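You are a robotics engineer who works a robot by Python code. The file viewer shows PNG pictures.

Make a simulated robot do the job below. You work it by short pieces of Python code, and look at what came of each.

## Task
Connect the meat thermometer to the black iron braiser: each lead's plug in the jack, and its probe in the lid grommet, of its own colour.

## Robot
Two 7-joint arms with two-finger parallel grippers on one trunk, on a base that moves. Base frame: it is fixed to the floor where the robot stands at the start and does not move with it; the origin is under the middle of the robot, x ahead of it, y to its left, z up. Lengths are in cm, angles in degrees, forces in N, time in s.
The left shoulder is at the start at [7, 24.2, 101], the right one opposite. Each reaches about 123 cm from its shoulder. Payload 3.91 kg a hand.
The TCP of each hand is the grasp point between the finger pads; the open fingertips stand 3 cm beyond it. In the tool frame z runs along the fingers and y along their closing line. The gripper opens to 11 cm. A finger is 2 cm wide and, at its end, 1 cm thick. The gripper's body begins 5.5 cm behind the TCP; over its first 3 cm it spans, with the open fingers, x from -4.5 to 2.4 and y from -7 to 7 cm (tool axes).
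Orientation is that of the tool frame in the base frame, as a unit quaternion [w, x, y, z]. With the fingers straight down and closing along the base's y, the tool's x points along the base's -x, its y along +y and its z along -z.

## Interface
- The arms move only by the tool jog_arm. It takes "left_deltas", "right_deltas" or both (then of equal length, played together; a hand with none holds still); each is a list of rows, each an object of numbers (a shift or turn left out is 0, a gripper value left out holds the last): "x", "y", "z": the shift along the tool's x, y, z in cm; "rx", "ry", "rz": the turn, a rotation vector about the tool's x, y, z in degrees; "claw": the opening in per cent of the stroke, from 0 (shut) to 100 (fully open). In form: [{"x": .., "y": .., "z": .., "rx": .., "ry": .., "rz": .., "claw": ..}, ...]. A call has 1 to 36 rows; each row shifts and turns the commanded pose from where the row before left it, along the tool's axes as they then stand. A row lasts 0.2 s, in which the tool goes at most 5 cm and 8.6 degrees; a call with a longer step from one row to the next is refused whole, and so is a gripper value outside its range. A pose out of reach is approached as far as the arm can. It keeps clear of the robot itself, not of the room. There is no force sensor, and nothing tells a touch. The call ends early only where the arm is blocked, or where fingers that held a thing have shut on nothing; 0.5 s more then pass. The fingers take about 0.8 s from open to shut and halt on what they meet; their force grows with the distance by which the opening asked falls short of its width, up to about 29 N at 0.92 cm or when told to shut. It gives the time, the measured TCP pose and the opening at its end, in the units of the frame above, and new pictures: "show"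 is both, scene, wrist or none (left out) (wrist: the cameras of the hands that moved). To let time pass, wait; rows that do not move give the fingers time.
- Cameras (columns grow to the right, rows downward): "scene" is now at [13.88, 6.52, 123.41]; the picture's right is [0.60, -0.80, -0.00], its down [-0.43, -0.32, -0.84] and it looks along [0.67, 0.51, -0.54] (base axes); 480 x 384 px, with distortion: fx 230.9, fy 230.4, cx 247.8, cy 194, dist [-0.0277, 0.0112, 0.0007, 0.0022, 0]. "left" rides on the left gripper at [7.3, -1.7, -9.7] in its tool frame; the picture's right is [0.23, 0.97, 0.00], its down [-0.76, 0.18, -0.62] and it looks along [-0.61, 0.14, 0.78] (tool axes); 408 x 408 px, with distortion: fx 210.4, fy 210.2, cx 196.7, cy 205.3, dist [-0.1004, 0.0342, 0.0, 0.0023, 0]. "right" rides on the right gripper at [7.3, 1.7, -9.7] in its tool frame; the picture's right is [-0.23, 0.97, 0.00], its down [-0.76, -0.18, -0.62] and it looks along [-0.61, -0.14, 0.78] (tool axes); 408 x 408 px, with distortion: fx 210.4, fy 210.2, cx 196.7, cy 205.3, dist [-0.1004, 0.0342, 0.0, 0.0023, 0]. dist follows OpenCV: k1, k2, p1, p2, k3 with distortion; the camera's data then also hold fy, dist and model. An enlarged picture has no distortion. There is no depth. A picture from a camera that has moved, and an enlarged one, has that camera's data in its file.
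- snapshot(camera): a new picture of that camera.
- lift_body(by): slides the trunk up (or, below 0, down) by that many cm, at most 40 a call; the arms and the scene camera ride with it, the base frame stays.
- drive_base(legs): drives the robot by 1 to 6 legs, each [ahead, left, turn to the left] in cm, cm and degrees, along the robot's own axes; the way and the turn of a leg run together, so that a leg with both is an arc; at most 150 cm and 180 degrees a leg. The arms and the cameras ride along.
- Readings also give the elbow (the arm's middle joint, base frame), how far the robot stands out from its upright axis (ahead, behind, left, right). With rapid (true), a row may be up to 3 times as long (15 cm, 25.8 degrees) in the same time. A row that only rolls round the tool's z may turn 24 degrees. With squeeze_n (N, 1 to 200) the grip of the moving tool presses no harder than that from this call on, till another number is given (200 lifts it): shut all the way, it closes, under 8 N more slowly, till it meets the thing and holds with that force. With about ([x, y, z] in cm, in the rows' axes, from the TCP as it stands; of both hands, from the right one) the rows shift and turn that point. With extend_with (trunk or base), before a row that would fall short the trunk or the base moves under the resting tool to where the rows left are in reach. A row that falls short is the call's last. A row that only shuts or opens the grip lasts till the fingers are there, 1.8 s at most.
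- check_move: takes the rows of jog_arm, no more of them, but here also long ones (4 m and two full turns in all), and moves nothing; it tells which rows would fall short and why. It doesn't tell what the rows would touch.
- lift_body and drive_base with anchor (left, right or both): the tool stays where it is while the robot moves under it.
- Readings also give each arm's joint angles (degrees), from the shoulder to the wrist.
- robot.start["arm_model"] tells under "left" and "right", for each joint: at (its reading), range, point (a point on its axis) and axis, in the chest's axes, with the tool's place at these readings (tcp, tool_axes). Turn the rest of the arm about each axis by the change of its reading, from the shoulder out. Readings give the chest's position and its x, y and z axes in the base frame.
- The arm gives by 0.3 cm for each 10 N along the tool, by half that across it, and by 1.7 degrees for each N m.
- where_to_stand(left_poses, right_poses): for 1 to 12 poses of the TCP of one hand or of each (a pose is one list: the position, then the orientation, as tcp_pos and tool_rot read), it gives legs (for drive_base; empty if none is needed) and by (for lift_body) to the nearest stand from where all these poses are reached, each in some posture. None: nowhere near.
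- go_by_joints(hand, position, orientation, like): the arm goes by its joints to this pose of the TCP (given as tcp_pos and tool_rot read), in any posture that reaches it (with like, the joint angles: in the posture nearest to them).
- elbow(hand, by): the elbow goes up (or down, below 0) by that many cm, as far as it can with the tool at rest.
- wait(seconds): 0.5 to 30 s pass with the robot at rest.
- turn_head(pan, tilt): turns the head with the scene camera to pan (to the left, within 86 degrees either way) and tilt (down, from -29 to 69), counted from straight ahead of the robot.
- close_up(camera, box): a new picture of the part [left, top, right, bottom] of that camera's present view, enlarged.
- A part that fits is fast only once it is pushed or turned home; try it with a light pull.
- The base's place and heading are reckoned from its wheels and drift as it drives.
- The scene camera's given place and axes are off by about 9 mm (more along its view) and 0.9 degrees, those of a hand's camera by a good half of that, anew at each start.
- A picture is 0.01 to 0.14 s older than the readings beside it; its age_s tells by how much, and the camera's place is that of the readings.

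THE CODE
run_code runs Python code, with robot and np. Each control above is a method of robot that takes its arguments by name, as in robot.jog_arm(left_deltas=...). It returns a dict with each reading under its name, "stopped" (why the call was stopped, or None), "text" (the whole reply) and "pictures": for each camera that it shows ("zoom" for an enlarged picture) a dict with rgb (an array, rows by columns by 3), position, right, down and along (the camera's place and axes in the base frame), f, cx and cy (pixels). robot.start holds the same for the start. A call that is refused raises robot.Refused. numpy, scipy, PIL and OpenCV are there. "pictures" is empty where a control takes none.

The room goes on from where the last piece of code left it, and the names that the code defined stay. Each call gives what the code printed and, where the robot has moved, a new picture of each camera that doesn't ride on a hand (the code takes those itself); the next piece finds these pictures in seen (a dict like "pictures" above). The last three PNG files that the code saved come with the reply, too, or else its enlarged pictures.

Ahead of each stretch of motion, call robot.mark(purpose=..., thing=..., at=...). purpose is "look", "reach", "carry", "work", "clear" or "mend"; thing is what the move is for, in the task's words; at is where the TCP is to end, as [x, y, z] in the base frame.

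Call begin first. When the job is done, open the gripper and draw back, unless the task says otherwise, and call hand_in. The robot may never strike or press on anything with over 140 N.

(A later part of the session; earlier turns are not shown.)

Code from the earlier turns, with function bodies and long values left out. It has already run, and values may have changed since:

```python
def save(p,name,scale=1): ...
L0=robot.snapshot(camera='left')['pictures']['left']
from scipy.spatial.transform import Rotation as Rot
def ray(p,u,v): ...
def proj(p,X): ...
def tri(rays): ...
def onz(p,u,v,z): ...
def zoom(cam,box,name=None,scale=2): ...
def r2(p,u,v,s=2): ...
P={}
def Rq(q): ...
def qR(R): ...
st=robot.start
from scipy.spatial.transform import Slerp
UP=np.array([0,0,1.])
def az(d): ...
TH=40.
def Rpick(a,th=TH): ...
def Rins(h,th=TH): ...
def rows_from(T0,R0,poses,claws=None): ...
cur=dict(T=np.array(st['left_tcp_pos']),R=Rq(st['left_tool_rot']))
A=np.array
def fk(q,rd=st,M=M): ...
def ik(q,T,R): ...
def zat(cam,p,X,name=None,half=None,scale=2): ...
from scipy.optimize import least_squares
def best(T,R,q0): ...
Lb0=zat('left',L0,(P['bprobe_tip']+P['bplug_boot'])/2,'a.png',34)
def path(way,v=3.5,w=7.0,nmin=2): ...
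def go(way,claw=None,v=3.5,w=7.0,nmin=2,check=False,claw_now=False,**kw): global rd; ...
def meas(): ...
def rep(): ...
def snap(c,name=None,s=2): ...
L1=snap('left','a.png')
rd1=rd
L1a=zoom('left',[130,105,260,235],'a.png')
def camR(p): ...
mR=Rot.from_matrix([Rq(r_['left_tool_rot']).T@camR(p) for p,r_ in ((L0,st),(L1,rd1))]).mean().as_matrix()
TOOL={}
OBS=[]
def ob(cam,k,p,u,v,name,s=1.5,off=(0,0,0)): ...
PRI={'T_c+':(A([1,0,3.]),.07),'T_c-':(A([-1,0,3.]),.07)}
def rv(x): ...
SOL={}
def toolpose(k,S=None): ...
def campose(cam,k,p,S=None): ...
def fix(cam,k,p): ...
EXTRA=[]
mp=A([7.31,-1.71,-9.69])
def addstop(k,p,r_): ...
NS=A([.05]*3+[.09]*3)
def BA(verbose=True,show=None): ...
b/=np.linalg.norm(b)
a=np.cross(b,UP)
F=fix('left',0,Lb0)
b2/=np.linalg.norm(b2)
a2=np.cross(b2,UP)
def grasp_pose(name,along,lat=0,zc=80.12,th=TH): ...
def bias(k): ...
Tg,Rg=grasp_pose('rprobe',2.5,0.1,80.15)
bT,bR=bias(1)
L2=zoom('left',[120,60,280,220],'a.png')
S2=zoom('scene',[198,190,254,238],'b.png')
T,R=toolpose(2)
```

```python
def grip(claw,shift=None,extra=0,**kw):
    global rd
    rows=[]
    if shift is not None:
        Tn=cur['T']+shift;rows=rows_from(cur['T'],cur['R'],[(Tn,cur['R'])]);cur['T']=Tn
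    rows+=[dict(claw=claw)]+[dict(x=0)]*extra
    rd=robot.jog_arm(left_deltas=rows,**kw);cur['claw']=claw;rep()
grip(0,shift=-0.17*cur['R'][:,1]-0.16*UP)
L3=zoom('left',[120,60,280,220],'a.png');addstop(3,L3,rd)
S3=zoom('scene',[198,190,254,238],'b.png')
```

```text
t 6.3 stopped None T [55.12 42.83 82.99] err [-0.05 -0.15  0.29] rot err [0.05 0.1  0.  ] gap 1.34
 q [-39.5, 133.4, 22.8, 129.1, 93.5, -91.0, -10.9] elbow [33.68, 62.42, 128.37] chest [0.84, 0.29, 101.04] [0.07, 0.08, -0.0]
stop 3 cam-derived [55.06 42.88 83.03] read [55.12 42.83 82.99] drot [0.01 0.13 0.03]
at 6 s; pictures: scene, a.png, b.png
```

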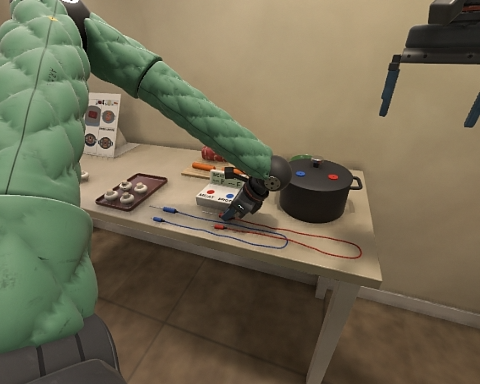

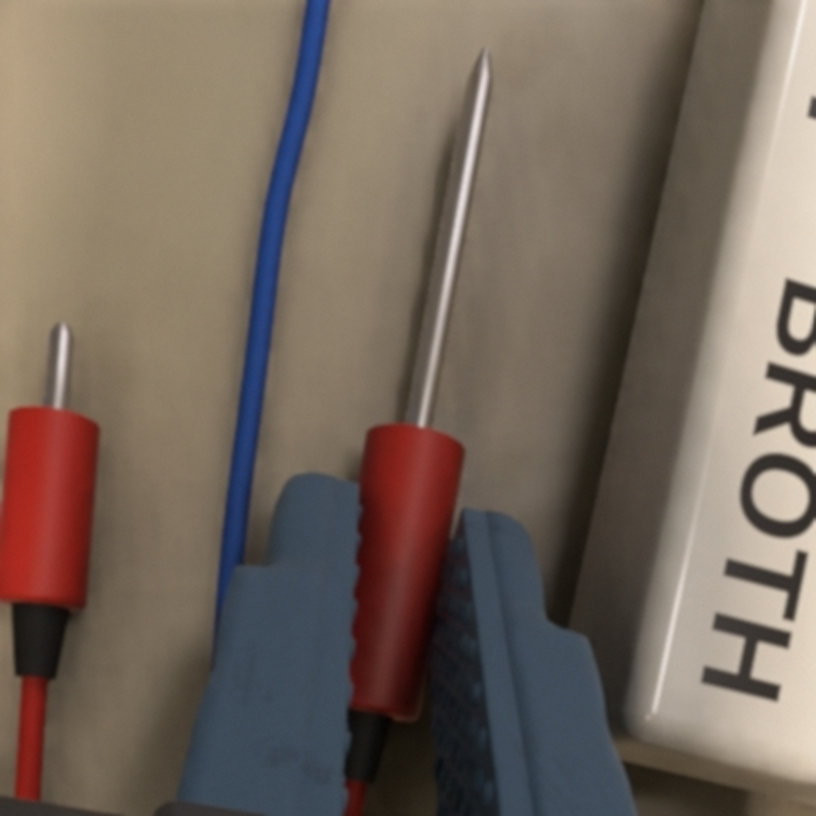

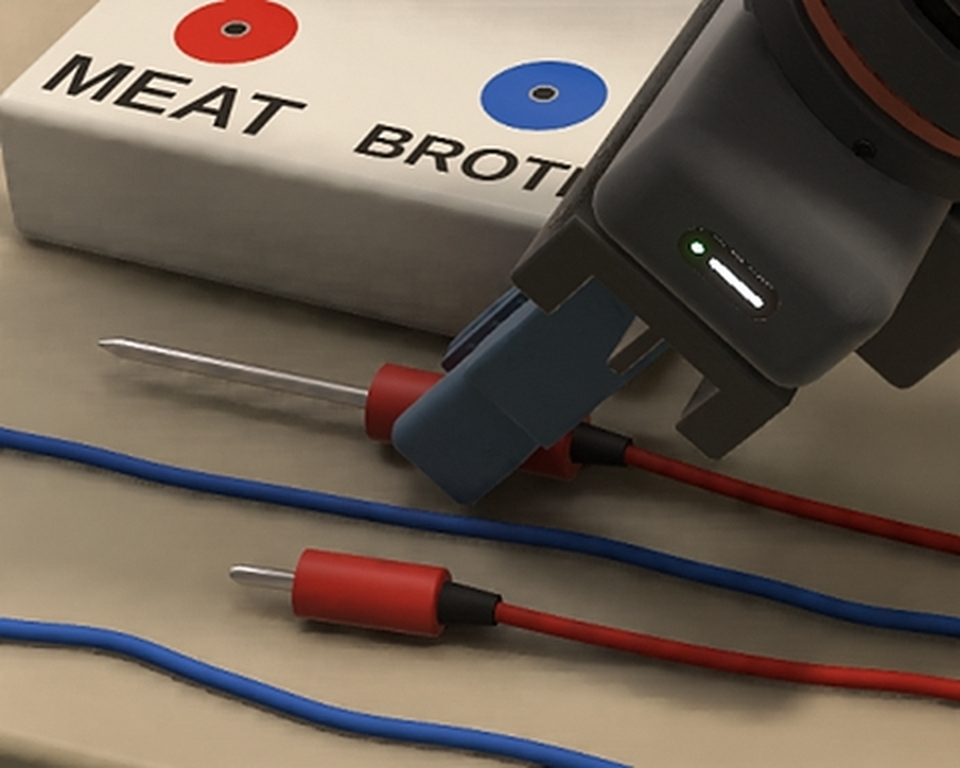

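```python
for n,u,v in (('rprobe_tip',486,46),('rplug_tip',63,321),('rplug_boot',36,676)): ob('left',3,L3,u,v,n,2)
ob('left',3,L3,486,46,'T_rp0',2);
for n,u,v in (('rprobe_tip',97,343),('rplug_tip',229,572),('rplug_boot',499,609),('rjack',235.5,28.5),('bjack',544,94),('T_rp0',97,343)): ob('scene',3,S3,u,v,n,2)
P['T_rp0']=A([5.9,0,8.2]);BA(show=['T_rp0'])
T,R=toolpose(3);ax0=R.T@(P['rprobe_tip']-P['rprobe_boot']);ax0/=np.linalg.norm(ax0);print(ax0,np.degrees(np.arctan2(ax0[2],ax0[0])))
def sler(Ra,Rb,s): return Slerp([0,1],Rot.from_matrix([Ra,Rb]))(s).as_matrix()
Ri=Rins(-55);Th=P['rgrom']+2.0*UP-Ri@P['T_rp0'];print(Th)
way=[(A([55.5,40.5,91]),sler(cur['R'],Ri,.12)),(A([62,30,103.5]),sler(cur['R'],Ri,.72)),(Th,Ri)]
for T,R in path(way): print(T,'tip',T+R@P['T_rp0'],'cam',T+R@A([10,-2,-11]))
go(way,check=True)
```

```text
('p', 'T_rp0') [ 5.94 -0.02  8.13] +- [0.05 0.06 0.12]
cost 64.4 n 142
[ 0.76 -0.    0.65] 40.48423165280474
[ 73.5   23.2  104.33]
[55.18 42.62 84.19] tip [52.2  51.86 81.53] cam [52.88 42.89 99.01]
[55.26 41.86 87.09] tip [52.28 50.92 83.86] cam [ 52.56  42.91 101.81]
[55.44 40.85 90.21] tip [52.47 49.63 86.27] cam [ 52.23  42.85 104.73]
[55.67 39.74 92.52] tip [52.78 48.06 87.65] cam [ 51.77  43.03 106.62]
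[56.07 38.58 94.69] tip [53.31 46.28 88.82] cam [ 51.37  43.26 108.15]
[56.62 37.36 96.74] tip [54.07 44.33 89.95] cam [ 51.14  43.34 109.36]
[57.33 36.09 98.62] tip [55.04 42.25 90.99] cam [ 51.1   43.26 110.22]
[ 58.19  34.76 100.26] tip [56.22 40.03 91.92] cam [ 51.24  42.99 110.71]
[ 59.19  33.38 101.64] tip [57.59 37.7  92.69] cam [ 51.57  42.52 110.77]
[ 60.32  31.95 102.69] tip [59.14 35.27 93.26] cam [ 52.09  41.85 110.39]
[ 61.59  30.47 103.37] tip [60.86 32.74 93.59] cam [ 52.81  40.95 109.54]
[ 63.23  28.91 103.73] tip [62.98 30.15 93.74] cam [ 54.    39.8  108.33]
[ 65.85  27.22 104.02] tip [66.09 27.44 93.96] cam [ 56.24  38.34 107.03]
[ 69.14  25.44 104.23] tip [69.89 24.64 94.23] cam [ 59.24  36.61 105.61]
[ 72.03  23.96 104.32] tip [73.19 22.36 94.45] cam [ 61.94  35.06 104.39]
[ 73.5   23.2  104.33] tip [74.87 21.22 94.56] cam [ 63.34  34.22 103.74]
16 every row is in reach
at 6 s; pictures: scene
```

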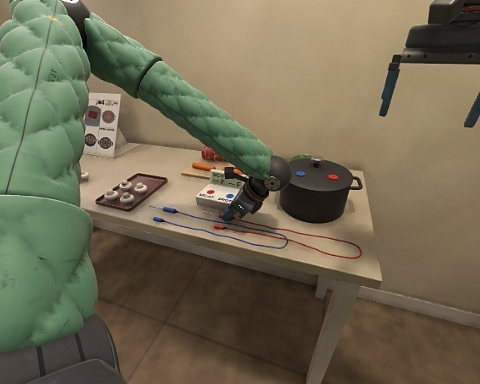

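```python
way[1]=(A([62,30,104.5]),way[1][1])
robot.mark(purpose='carry',thing='red probe',at=Th.tolist())
go(way)
L4=snap('left');addstop(4,L4,rd)
L4a=zoom('left',[120,30,310,220],'a.png')
S4=snap('scene')
S4a=zat('scene',S4,P['rgrom']+A([0,2.5,6]),'b.png',42)
R4=snap('right')
R4a=zat('right',R4,P['rgrom']+A([0,1.5,3]),'c.png',60)
```

```text
t 10.6 stopped None T [ 73.35  23.01 104.34] err [-0.15 -0.19  0.01] rot err [-0.15  0.18 -0.05] gap 1.34
 q [-40.6, 120.5, 48.9, 117.7, 121.0, -33.4, -12.2] elbow [28.33, 69.41, 122.19] chest [0.88, 0.12, 100.9] [0.07, 0.08, -0.0]
stop 4 cam-derived [ 73.22  23.13 104.43] read [ 73.35  23.01 104.34] drot [ 0.1  -0.07 -0.  ]
at 11 s; pictures: scene, a.png, b.png, c.png
```

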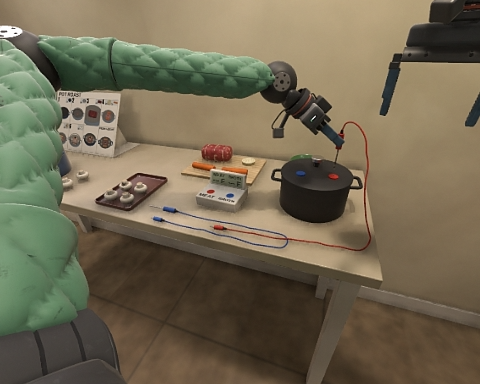

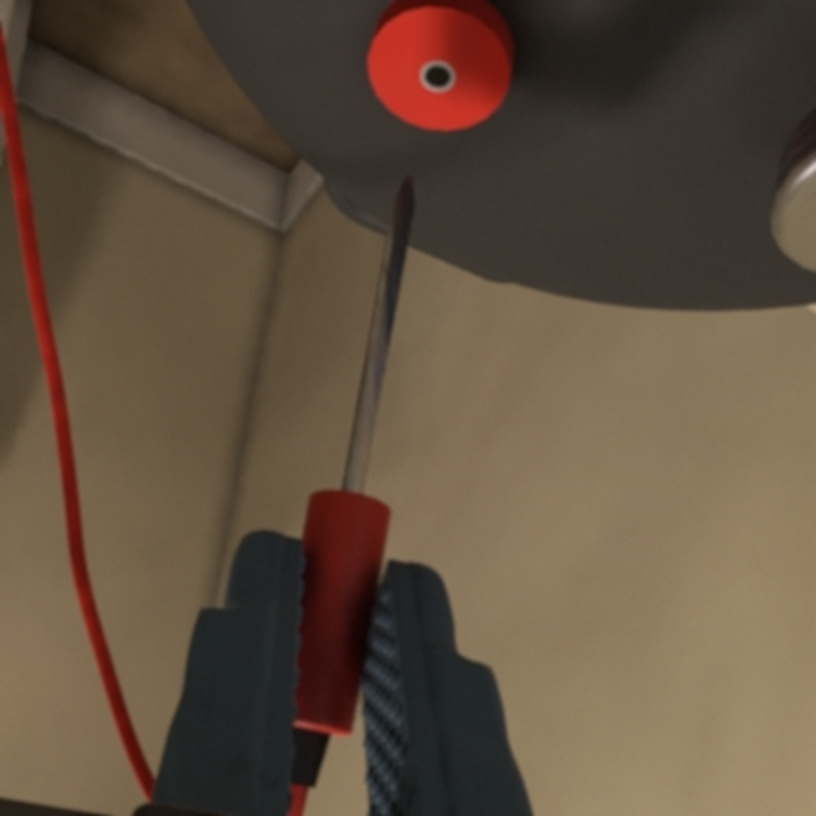

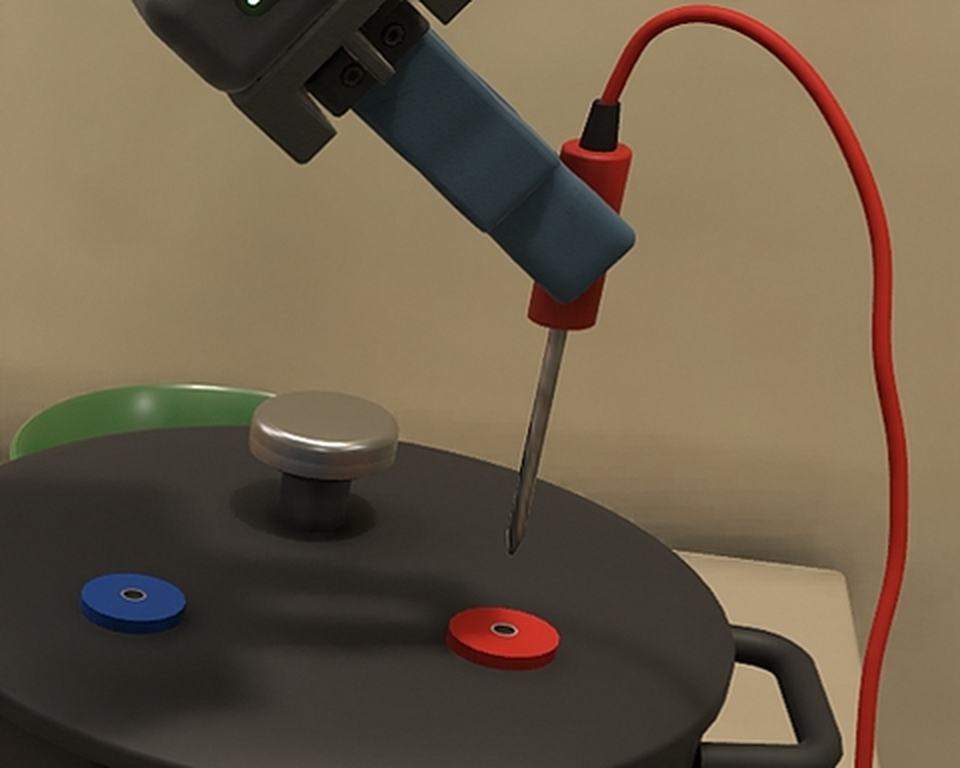

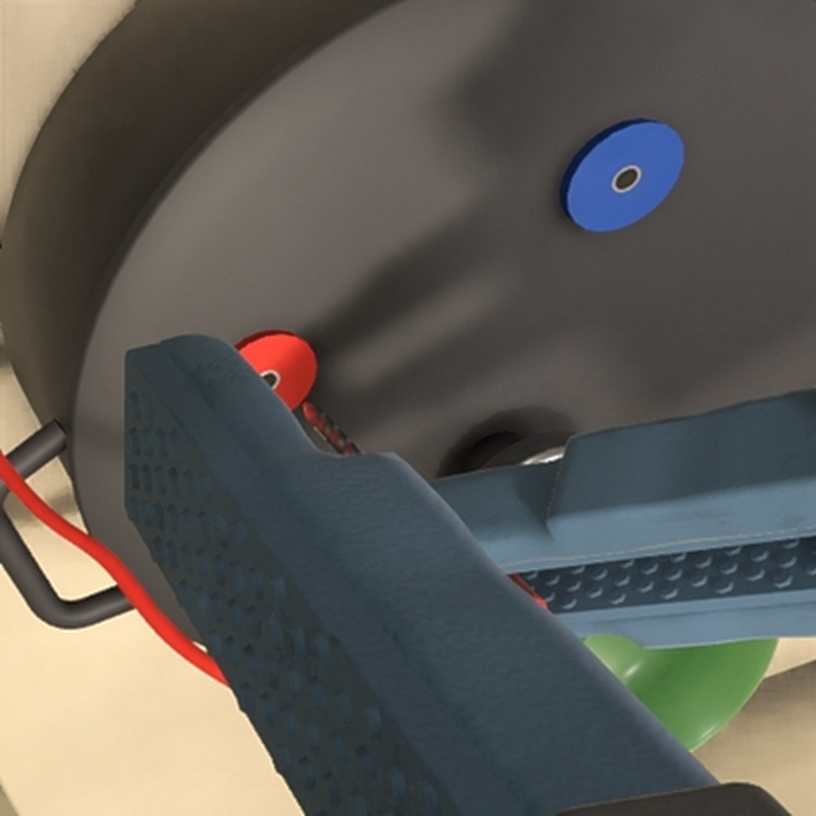

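```python
L4b=zoom('left',[186,26,254,94],'a.png')
S4b=zat('scene',S4,P['rgrom']+A([0,0.7,1]),'b.png',16)
R4b=zat('right',R4,P['rgrom']+A([0,0,1]),'c.png',25)
```

```text
at 11 s; pictures: a.png, b.png, c.png
```

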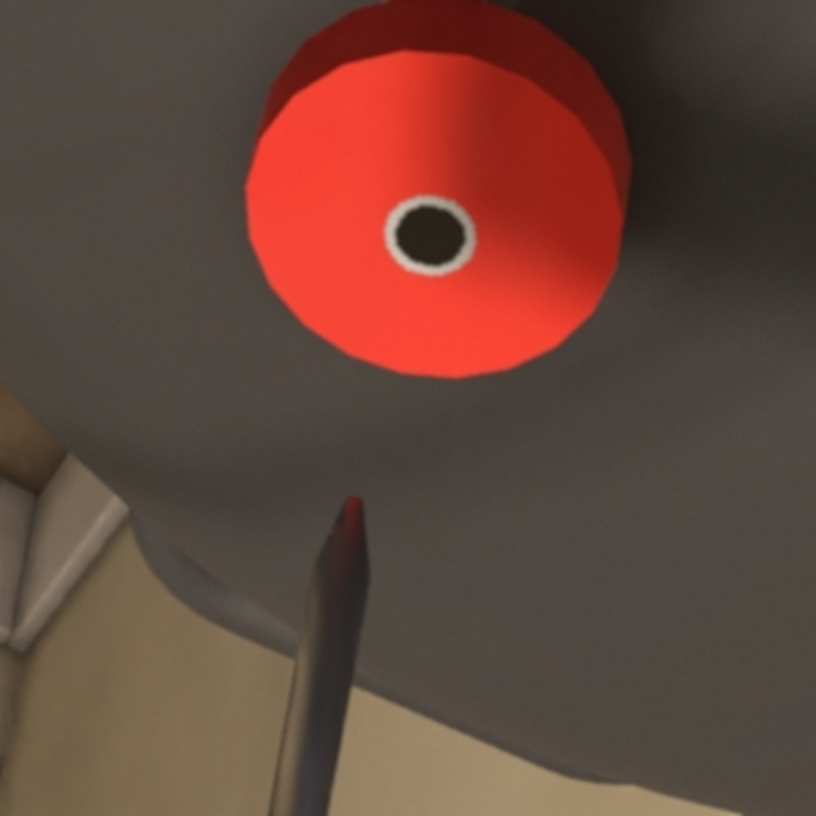

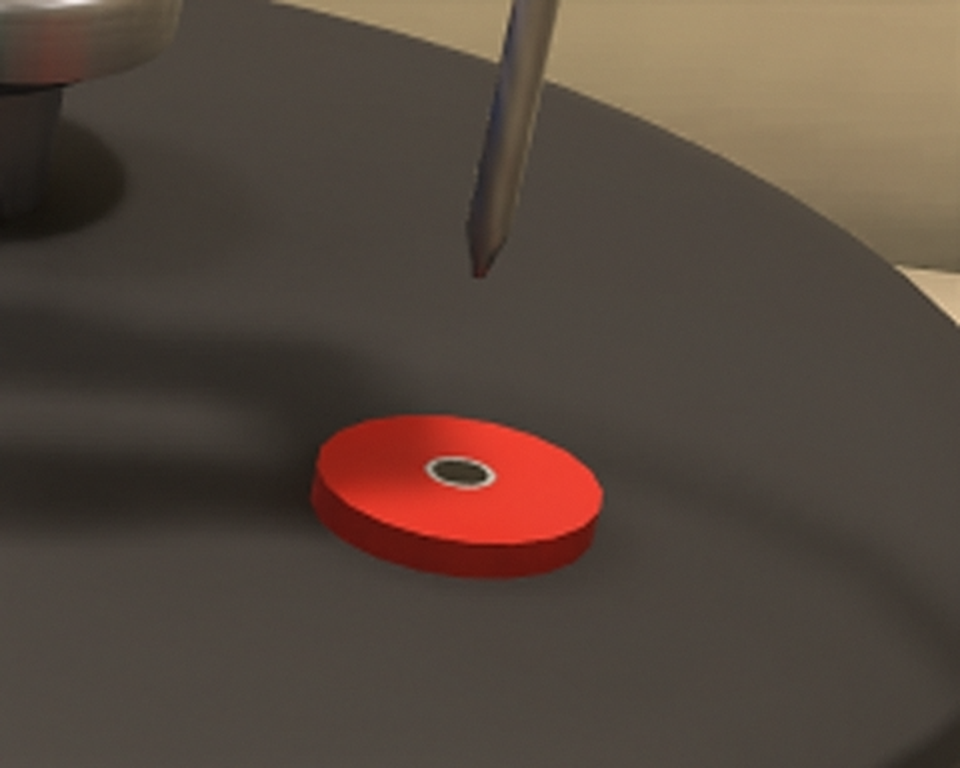

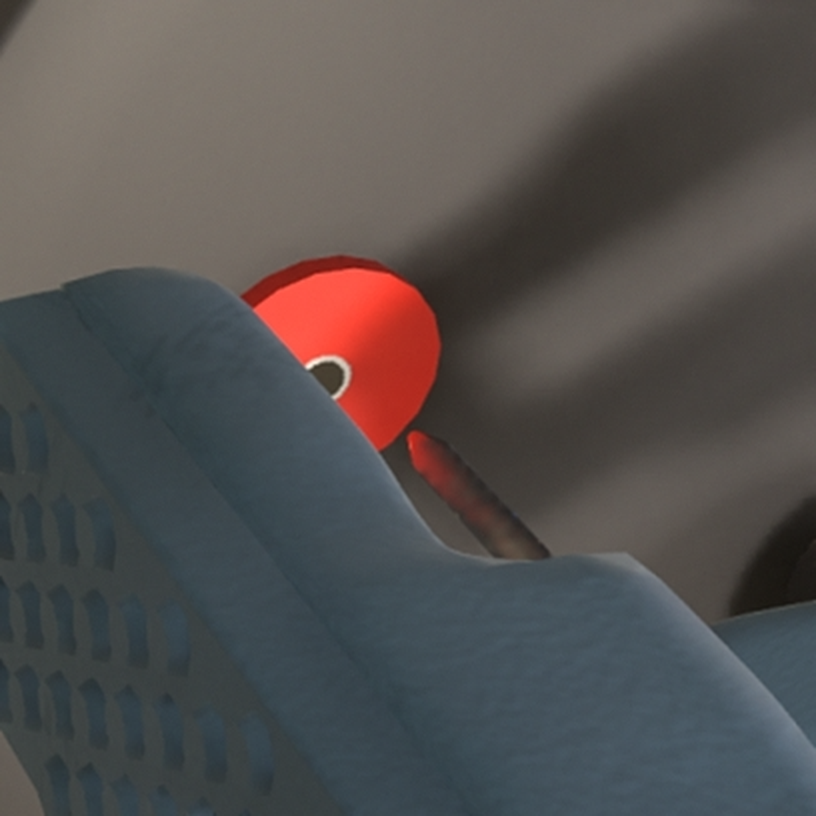

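```python
P['T_rp1']=P['T_rp0'].copy();P['T_rp1b']=P['T_rp0']-11*ax0
ob('left',4,L4b,430.5,235.5,'rgrom');ob('left',4,L4b,355,500,'T_rp1',2);ob('left',4,L4a,302,783,'T_rp1b',2)
ob('scene',4,S4b,460.5,472.5,'rgrom',2);ob('scene',4,S4b,479,276,'T_rp1',2.5);ob('scene',4,S4a,607,102,'T_rp1b',1.5);ob('scene',4,S4a,133.5,594.5,'bgrom')
ob('right',4,R4b,326,380,'rgrom',2);ob('right',4,R4b,413,435,'T_rp1',2);ob('right',4,R4a,626,179,'bgrom')
BA(show=['T_rp','grom','scene','left','right'])
def state(k,tip,back,hole):
    T,R=toolpose(k);t=T+R@P[tip];b=T+R@P[back];d=(t-b)/np.linalg.norm(t-b)
    print('tip',t,'tip-hole',t-P[hole],'len',np.linalg.norm(t-b),'lean deg',np.degrees(d[:2]))
    return t,d
t,d=state(4,'T_rp1','T_rp1b','rgrom')
```

```text
('m', 'scene') [ 0.55 -0.14  0.18 -0.07  0.17  0.68] +- [0.2  0.21 0.13 0.18 0.17 0.09]
('m', 'left') [-0.1   0.61 -0.17 -0.23  0.28 -0.09] +- [0.06 0.06 0.05 0.13 0.12 0.11]
('m', 'right') [-0.02  0.09 -0.47  0.    0.02  0.15] +- [0.18 0.19 0.23 0.27 0.27 0.25]
('p', 'T_rp0') [ 5.92 -0.01  8.11] +- [0.05 0.06 0.12]
('p', 'T_rp1') [5.92 0.   7.98] +- [0.04 0.05 0.11]
('p', 'T_rp1b') [-2.53  0.04  0.94] +- [0.07 0.06 0.08]
('p', 'bgrom') [71.38 29.4  92.56] +- [0.11 0.06 0.08]
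('p', 'rgrom') [74.91 21.1  92.56] +- [0.1  0.07 0.08]
cost 72.0 n 162
tip [74.57 21.21 94.73] tip-hole [-0.34  0.11  2.17] len 11.000759530247413 lean deg [-0.41 -0.06]
at 11 s; pictures: none, as the robot has not moved
```

```python
def aim(t,d,target,tipT,fixlean=True):
    # new commanded pose that puts the measured tip at target with the pin upright
    w=np.cross(d,-UP);dR=Rot.from_rotvec(w/max(np.linalg.norm(w),1e-9)*np.arcsin(np.linalg.norm(w))).as_matrix() if fixlean else np.eye(3)
    Rn=dR@cur['R'];Tn=cur['T']+cur['R']@tipT+(target-t)-Rn@tipT
    return Tn,Rn
Tn,Rn=aim(t,d,P['rgrom']+0.35*UP,P['T_rp1'])
robot.mark(purpose='carry',thing='red probe',at=Tn.tolist())
go([(Tn,Rn)],v=1.0)
L5=snap('left');addstop(5,L5,rd)
L5b=zoom('left',[186,36,254,104],'a.png')
S5b=zat('scene',S4,P['rgrom']+A([0,0.7,1]),'b.png',16)
R5b=zat('right',R4,P['rgrom']+A([0,0,1]),'c.png',25)
```

```text
t 12.1 stopped None T [ 73.72  22.96 102.58] err [-0.05 -0.13  0.08] rot err [-0.31 -0.05  0.05] gap 1.34
 q [-41.7, 120.7, 48.0, 118.1, 119.7, -31.2, -12.3] elbow [28.5, 69.4, 121.42] chest [0.88, 0.12, 100.9] [0.07, 0.08, -0.0]
stop 5 cam-derived [ 73.75  22.96 102.71] read [ 73.72  22.96 102.58] drot [ 0.07  0.01 -0.13]
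at 12 s; pictures: scene, a.png, b.png, c.png
```

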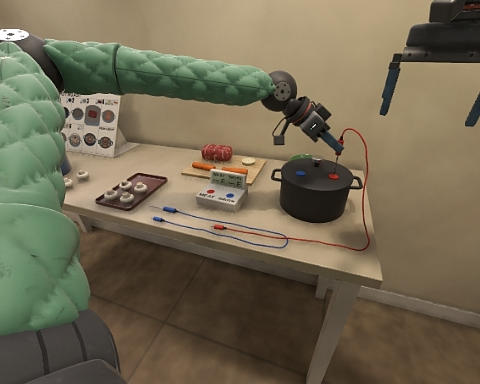

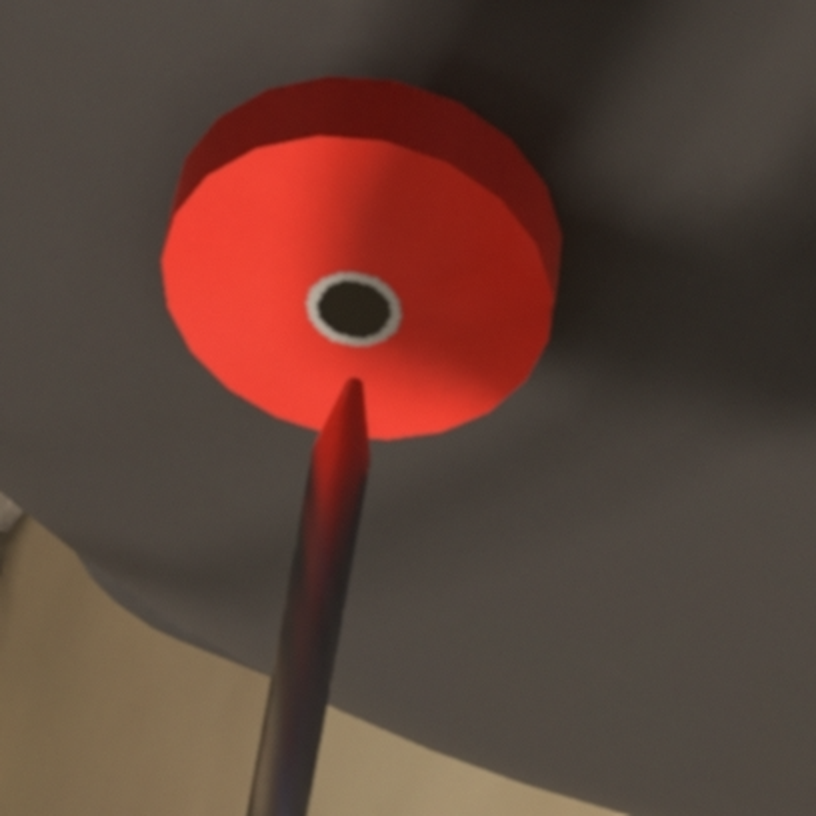

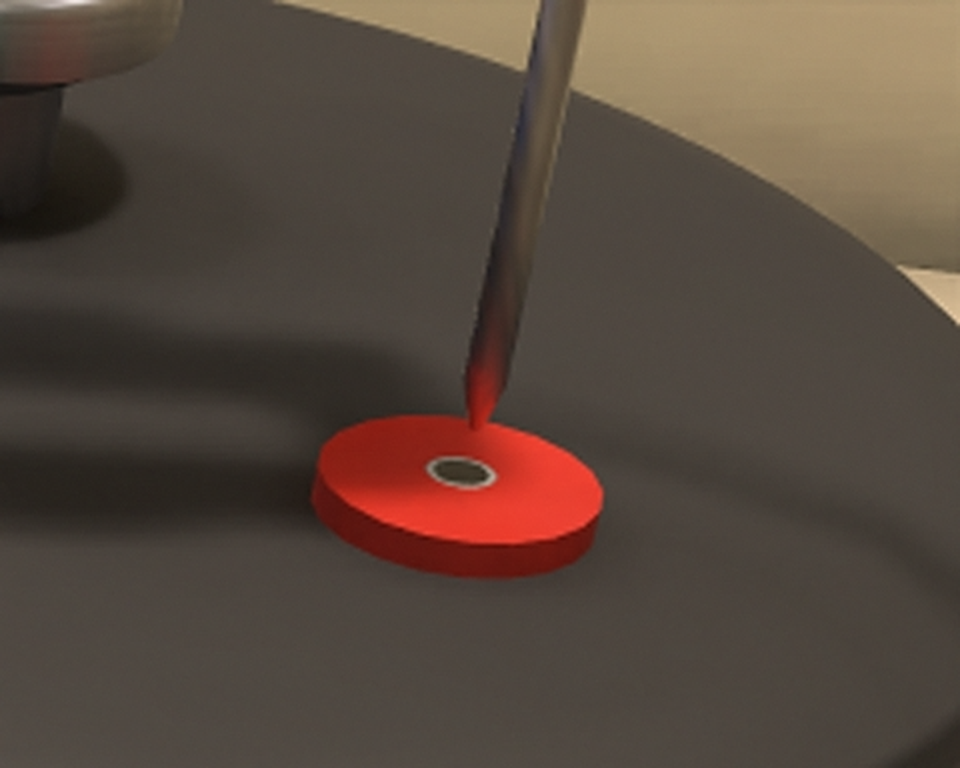

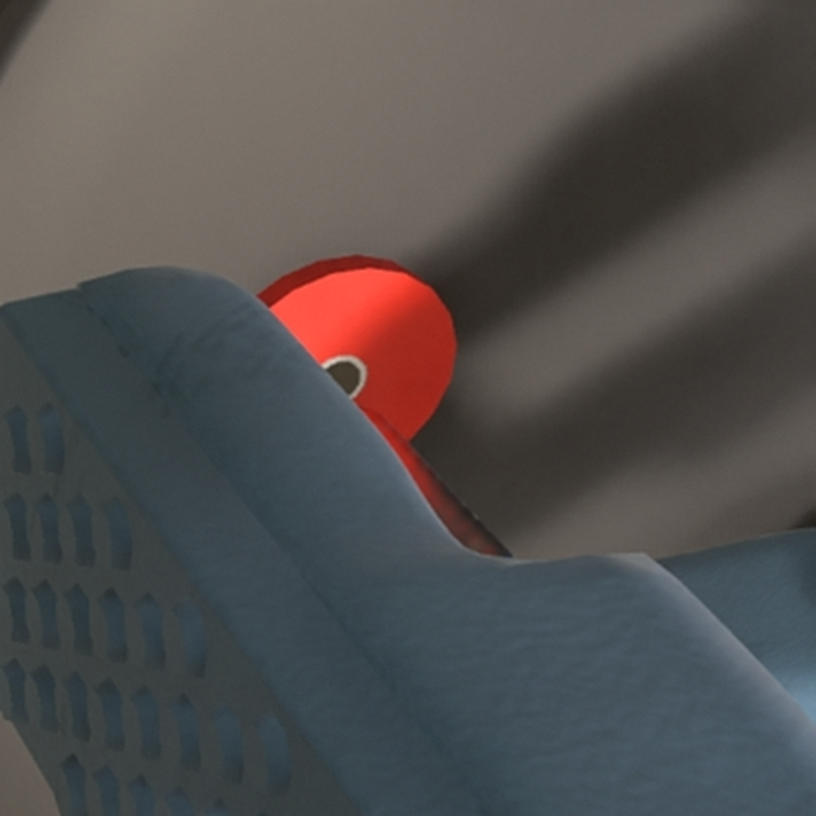

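```python
def rel(k,views):
    # views: (cam, pic, tip uv, hole uv); relative triangulation
    F=[fix(c,k,p) for c,p,_,_ in views]
    t,e1=tri([r2(f,*v[2]) for f,v in zip(F,views)]);h,e2=tri([r2(f,*v[3]) for f,v in zip(F,views)])
    print('tip-hole',t-h,'hole',h,e1,e2);return t-h
off=rel(5,[('left',L5b,(355,381),(354,308.5)),('scene',S5b,(477,429),(461.5,472.5))])
```

```text
tip-hole [ 0.14 -0.02  0.41] hole [74.96 21.09 92.58] [0.04, 0.04] [0.05, 0.05]
at 12 s; pictures: none, as the robot has not moved
```

```python
def steps(ds,**kw):
    global rd
    ps=[(cur['T']+A(d,float),cur['R']) for d in ds]
    rd=robot.jog_arm(left_deltas=rows_from(cur['T'],cur['R'],ps),**kw);cur['T']=ps[-1][0];rep()
z_mouth=cur['T'][2]-off[2]
robot.mark(purpose='work',thing='red probe',at=(cur['T']-off-6*UP).tolist())
ox,oy=-off[:2]
steps([(ox,oy,-.1),(ox,oy,-.35),(ox,oy,-.7),(ox,oy,-1.1),(ox,oy,-1.5)])
L6b=zoom('left',[160,36,270,146],'a.png');addstop(6,L6b,rd)
S6a=zat('scene',S4,P['rgrom']+A([0,2.5,6]),'b.png',42)
```

```text
t 13.5 stopped None T [ 73.67  23.03 100.96] err [ 0.04 -0.07 -0.04] rot err [-0.49  0.05 -0.04] gap 1.34
 q [-42.5, 120.4, 47.4, 118.6, 118.9, -29.9, -12.5] elbow [29.25, 69.59, 121.27] chest [0.87, 0.11, 100.9] [0.07, 0.08, -0.0]
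stop 6 cam-derived [ 73.47  22.97 101.08] read [ 73.67  23.03 100.96] drot [ 0.05 -0.14 -0.07]
at 14 s; pictures: scene, a.png, b.png
```

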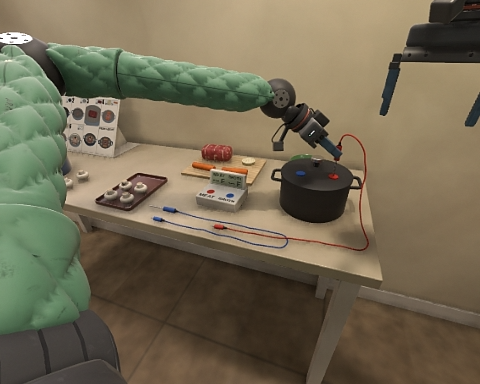

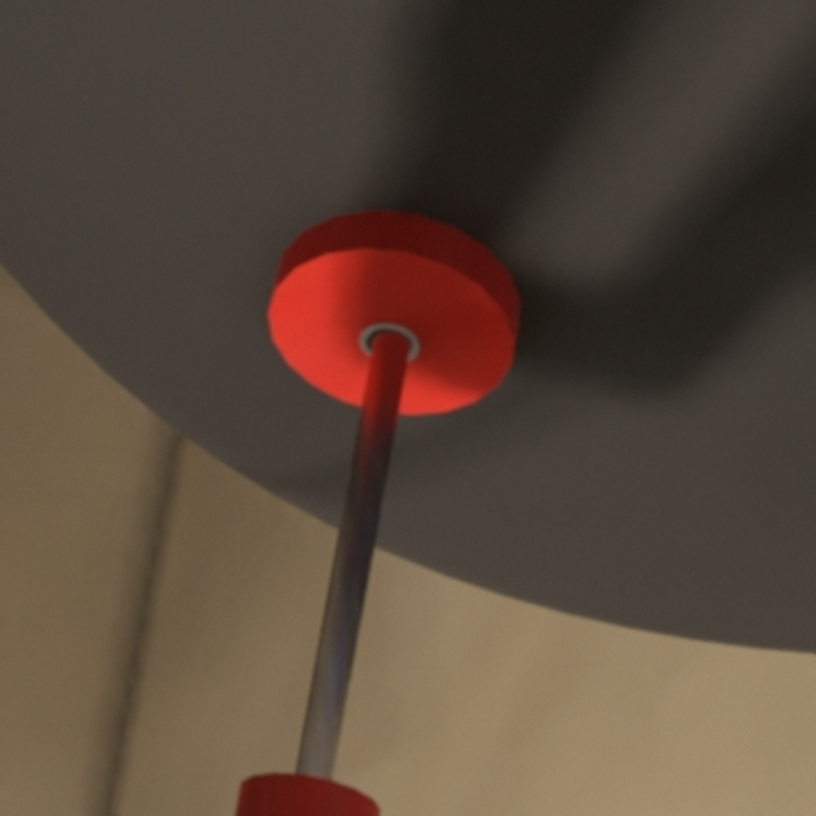

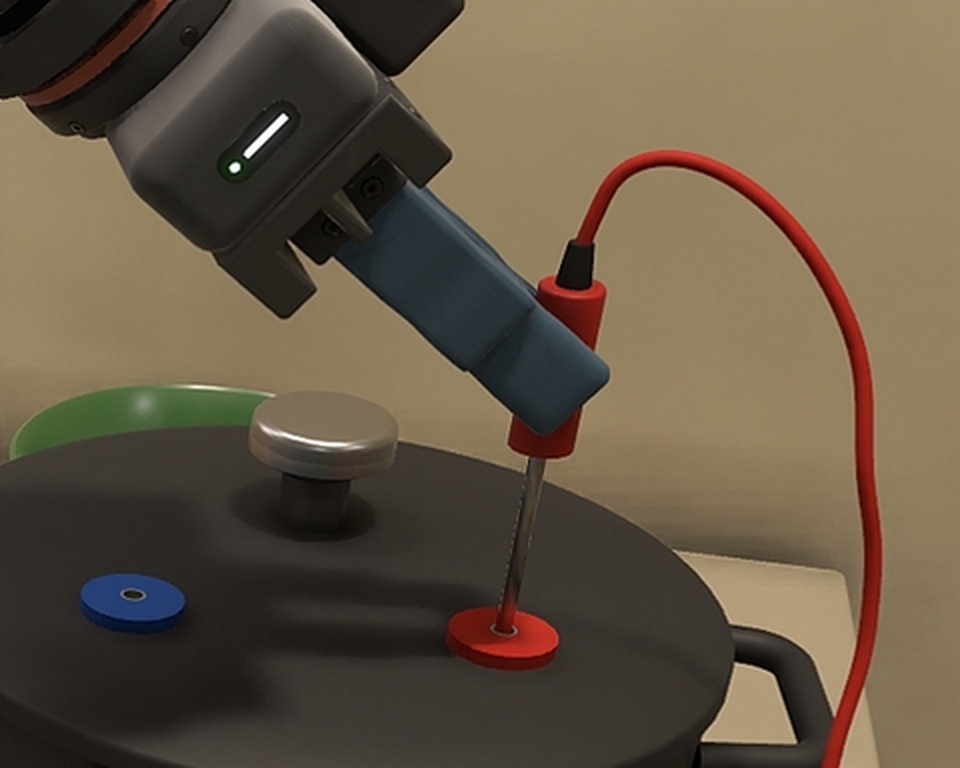

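```python
D=cur['T'][2]-(z_mouth-6.15);print(D)
steps([(-.03,.02,-D*s) for s in (.1,.25,.42,.59,.74,.86,.94,1)])
L7b=zoom('left',[140,100,260,220],'a.png');addstop(7,L7b,rd)
S7a=zat('scene',S4,P['rgrom']+A([0,1,2.5]),'b.png',22)
```

```text
5.059602000969591
t 15.8 stopped None T [73.65 22.98 96.41] err [ 0.05 -0.14  0.47] rot err [-0.52 -0.34  0.16] gap 1.34
 q [-45.0, 120.6, 44.7, 119.8, 115.3, -25.2, -11.9] elbow [30.05, 69.56, 120.09] chest [0.84, 0.35, 100.88] [0.07, 0.08, -0.0]
stop 7 cam-derived [73.61 22.82 96.49] read [73.65 22.98 96.41] drot [-0.04 -0.   -0.15]
at 16 s; pictures: scene, a.png, b.png
```

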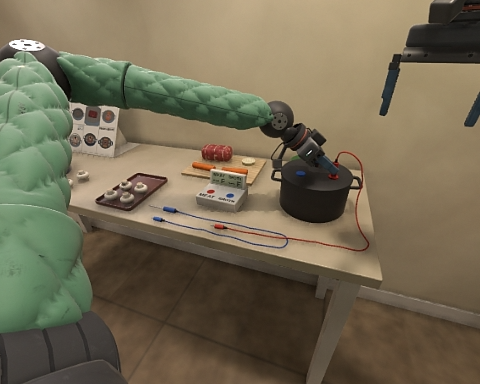

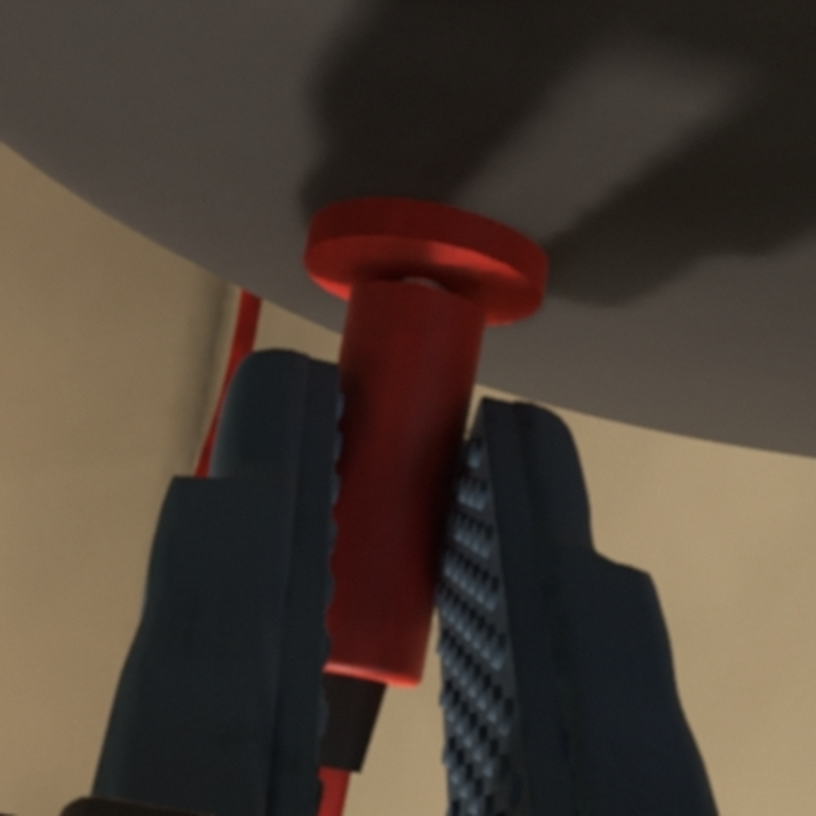

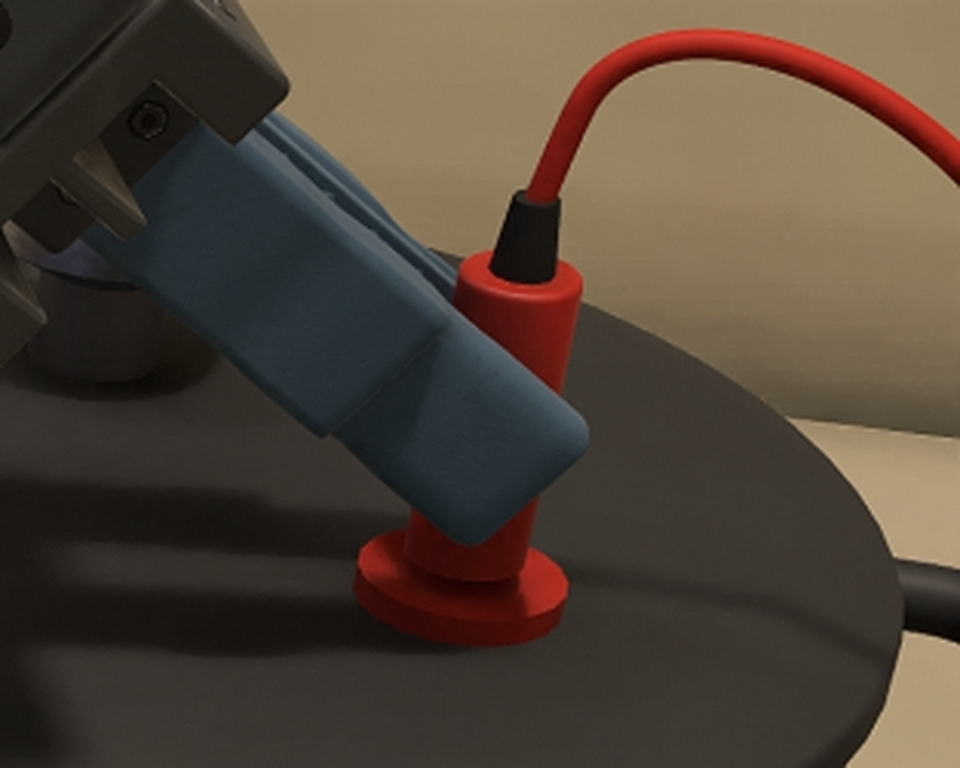

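```python
def height_on_axis(cam,k,p,u,v,hole):
    o,d=r2(fix(cam,k,p),u,v);X,e=tri([(o,d),(P[hole],UP)]);return round(X[2]-P[hole][2],2),e
print('boot',height_on_axis('scene',7,S7a,538,196,'rgrom'),height_on_axis('left',7,L7b,337,768,'rgrom'))
steps([(0,0,-.2),(0,0,-.4),(0,0,-.5)])
L8b=zoom('left',[140,100,260,220],'a.png');addstop(8,L8b,rd)
S8a=zat('scene',S4,P['rgrom']+A([0,1,2.5]),'b.png',22)
```

```text
boot (np.float64(5.21), [0.03, 0.03]) (np.float64(5.28), [0.0, 0.0])
t 16.6 stopped None T [73.61 23.   96.14] err [ 0.01 -0.12  0.7 ] rot err [-0.73 -0.4  -0.04] gap 1.34
 q [-45.2, 120.5, 44.6, 119.7, 115.2, -24.9, -12.1] elbow [29.93, 69.72, 120.1] chest [0.79, 0.31, 100.9] [0.07, 0.08, -0.0]
stop 8 cam-derived [73.57 23.01 96.12] read [73.61 23.   96.14] drot [ 0.09 -0.07 -0.01]
at 17 s; pictures: scene, a.png, b.png
```

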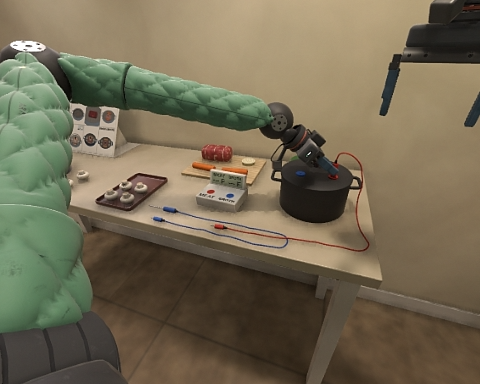

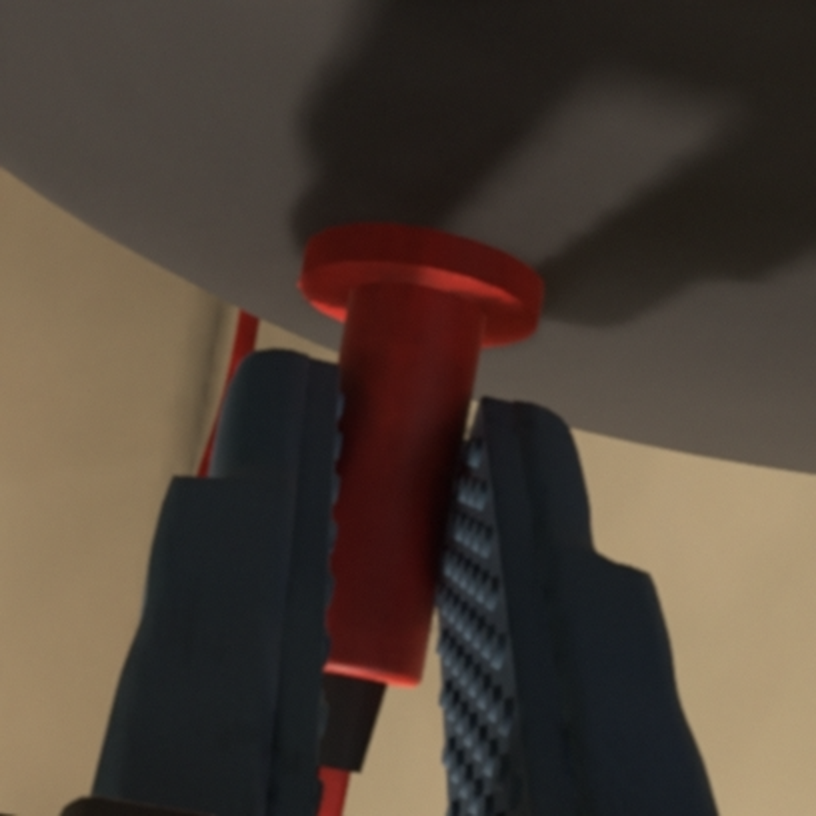

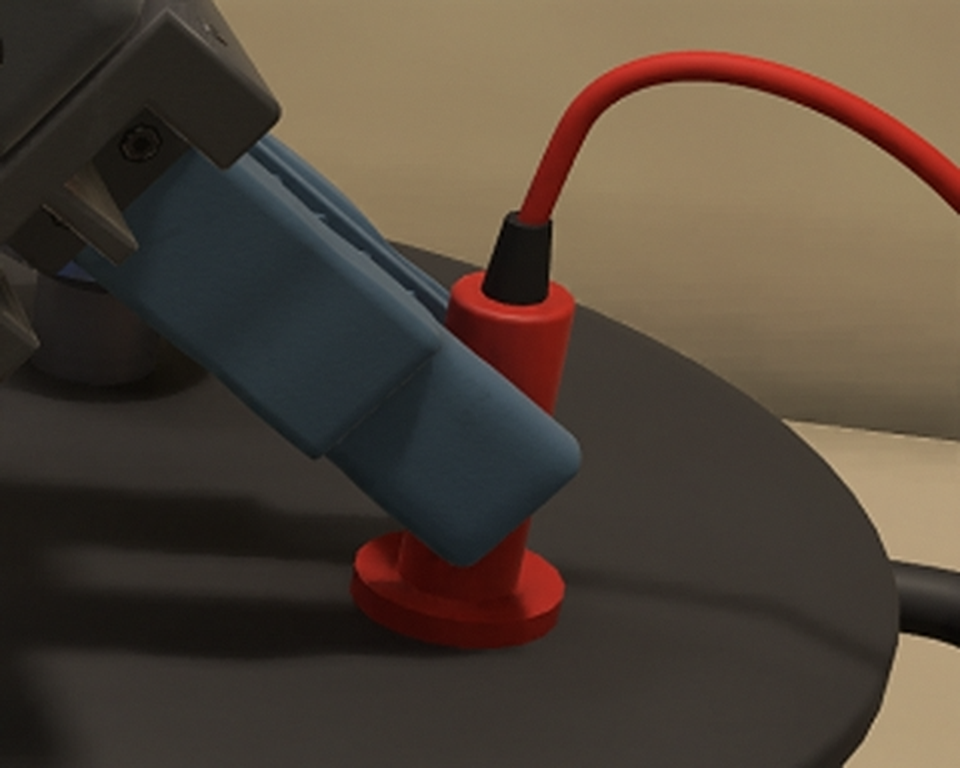

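```python
print('boot',height_on_axis('scene',8,S8a,529,217,'rgrom'),height_on_axis('left',8,L8b,337,768,'rgrom'))
robot.mark(purpose='work',thing='red probe',at=(cur['T']+.82*UP).tolist())
steps([(0,0,.35),(0,0,.65),(0,0,.82)])
L9b=zoom('left',[140,100,260,220],'a.png');addstop(9,L9b,rd)
S9a=zat('scene',S4,P['rgrom']+A([0,1,2.5]),'b.png',22)
```

```text
boot (np.float64(4.96), [0.04, 0.04]) (np.float64(4.97), [0.01, 0.01])
t 17.5 stopped None T [73.7  23.03 96.07] err [ 0.1  -0.09 -0.19] rot err [-0.47  0.21  0.08] gap 1.34
 q [-45.2, 120.7, 44.9, 119.6, 115.7, -25.7, -12.2] elbow [29.83, 69.74, 120.2] chest [1.0, 0.28, 100.87] [0.07, 0.08, -0.0]
stop 9 cam-derived [73.65 22.98 96.16] read [73.7  23.03 96.07] drot [-0.11 -0.05 -0.18]
at 18 s; pictures: scene, a.png, b.png
```

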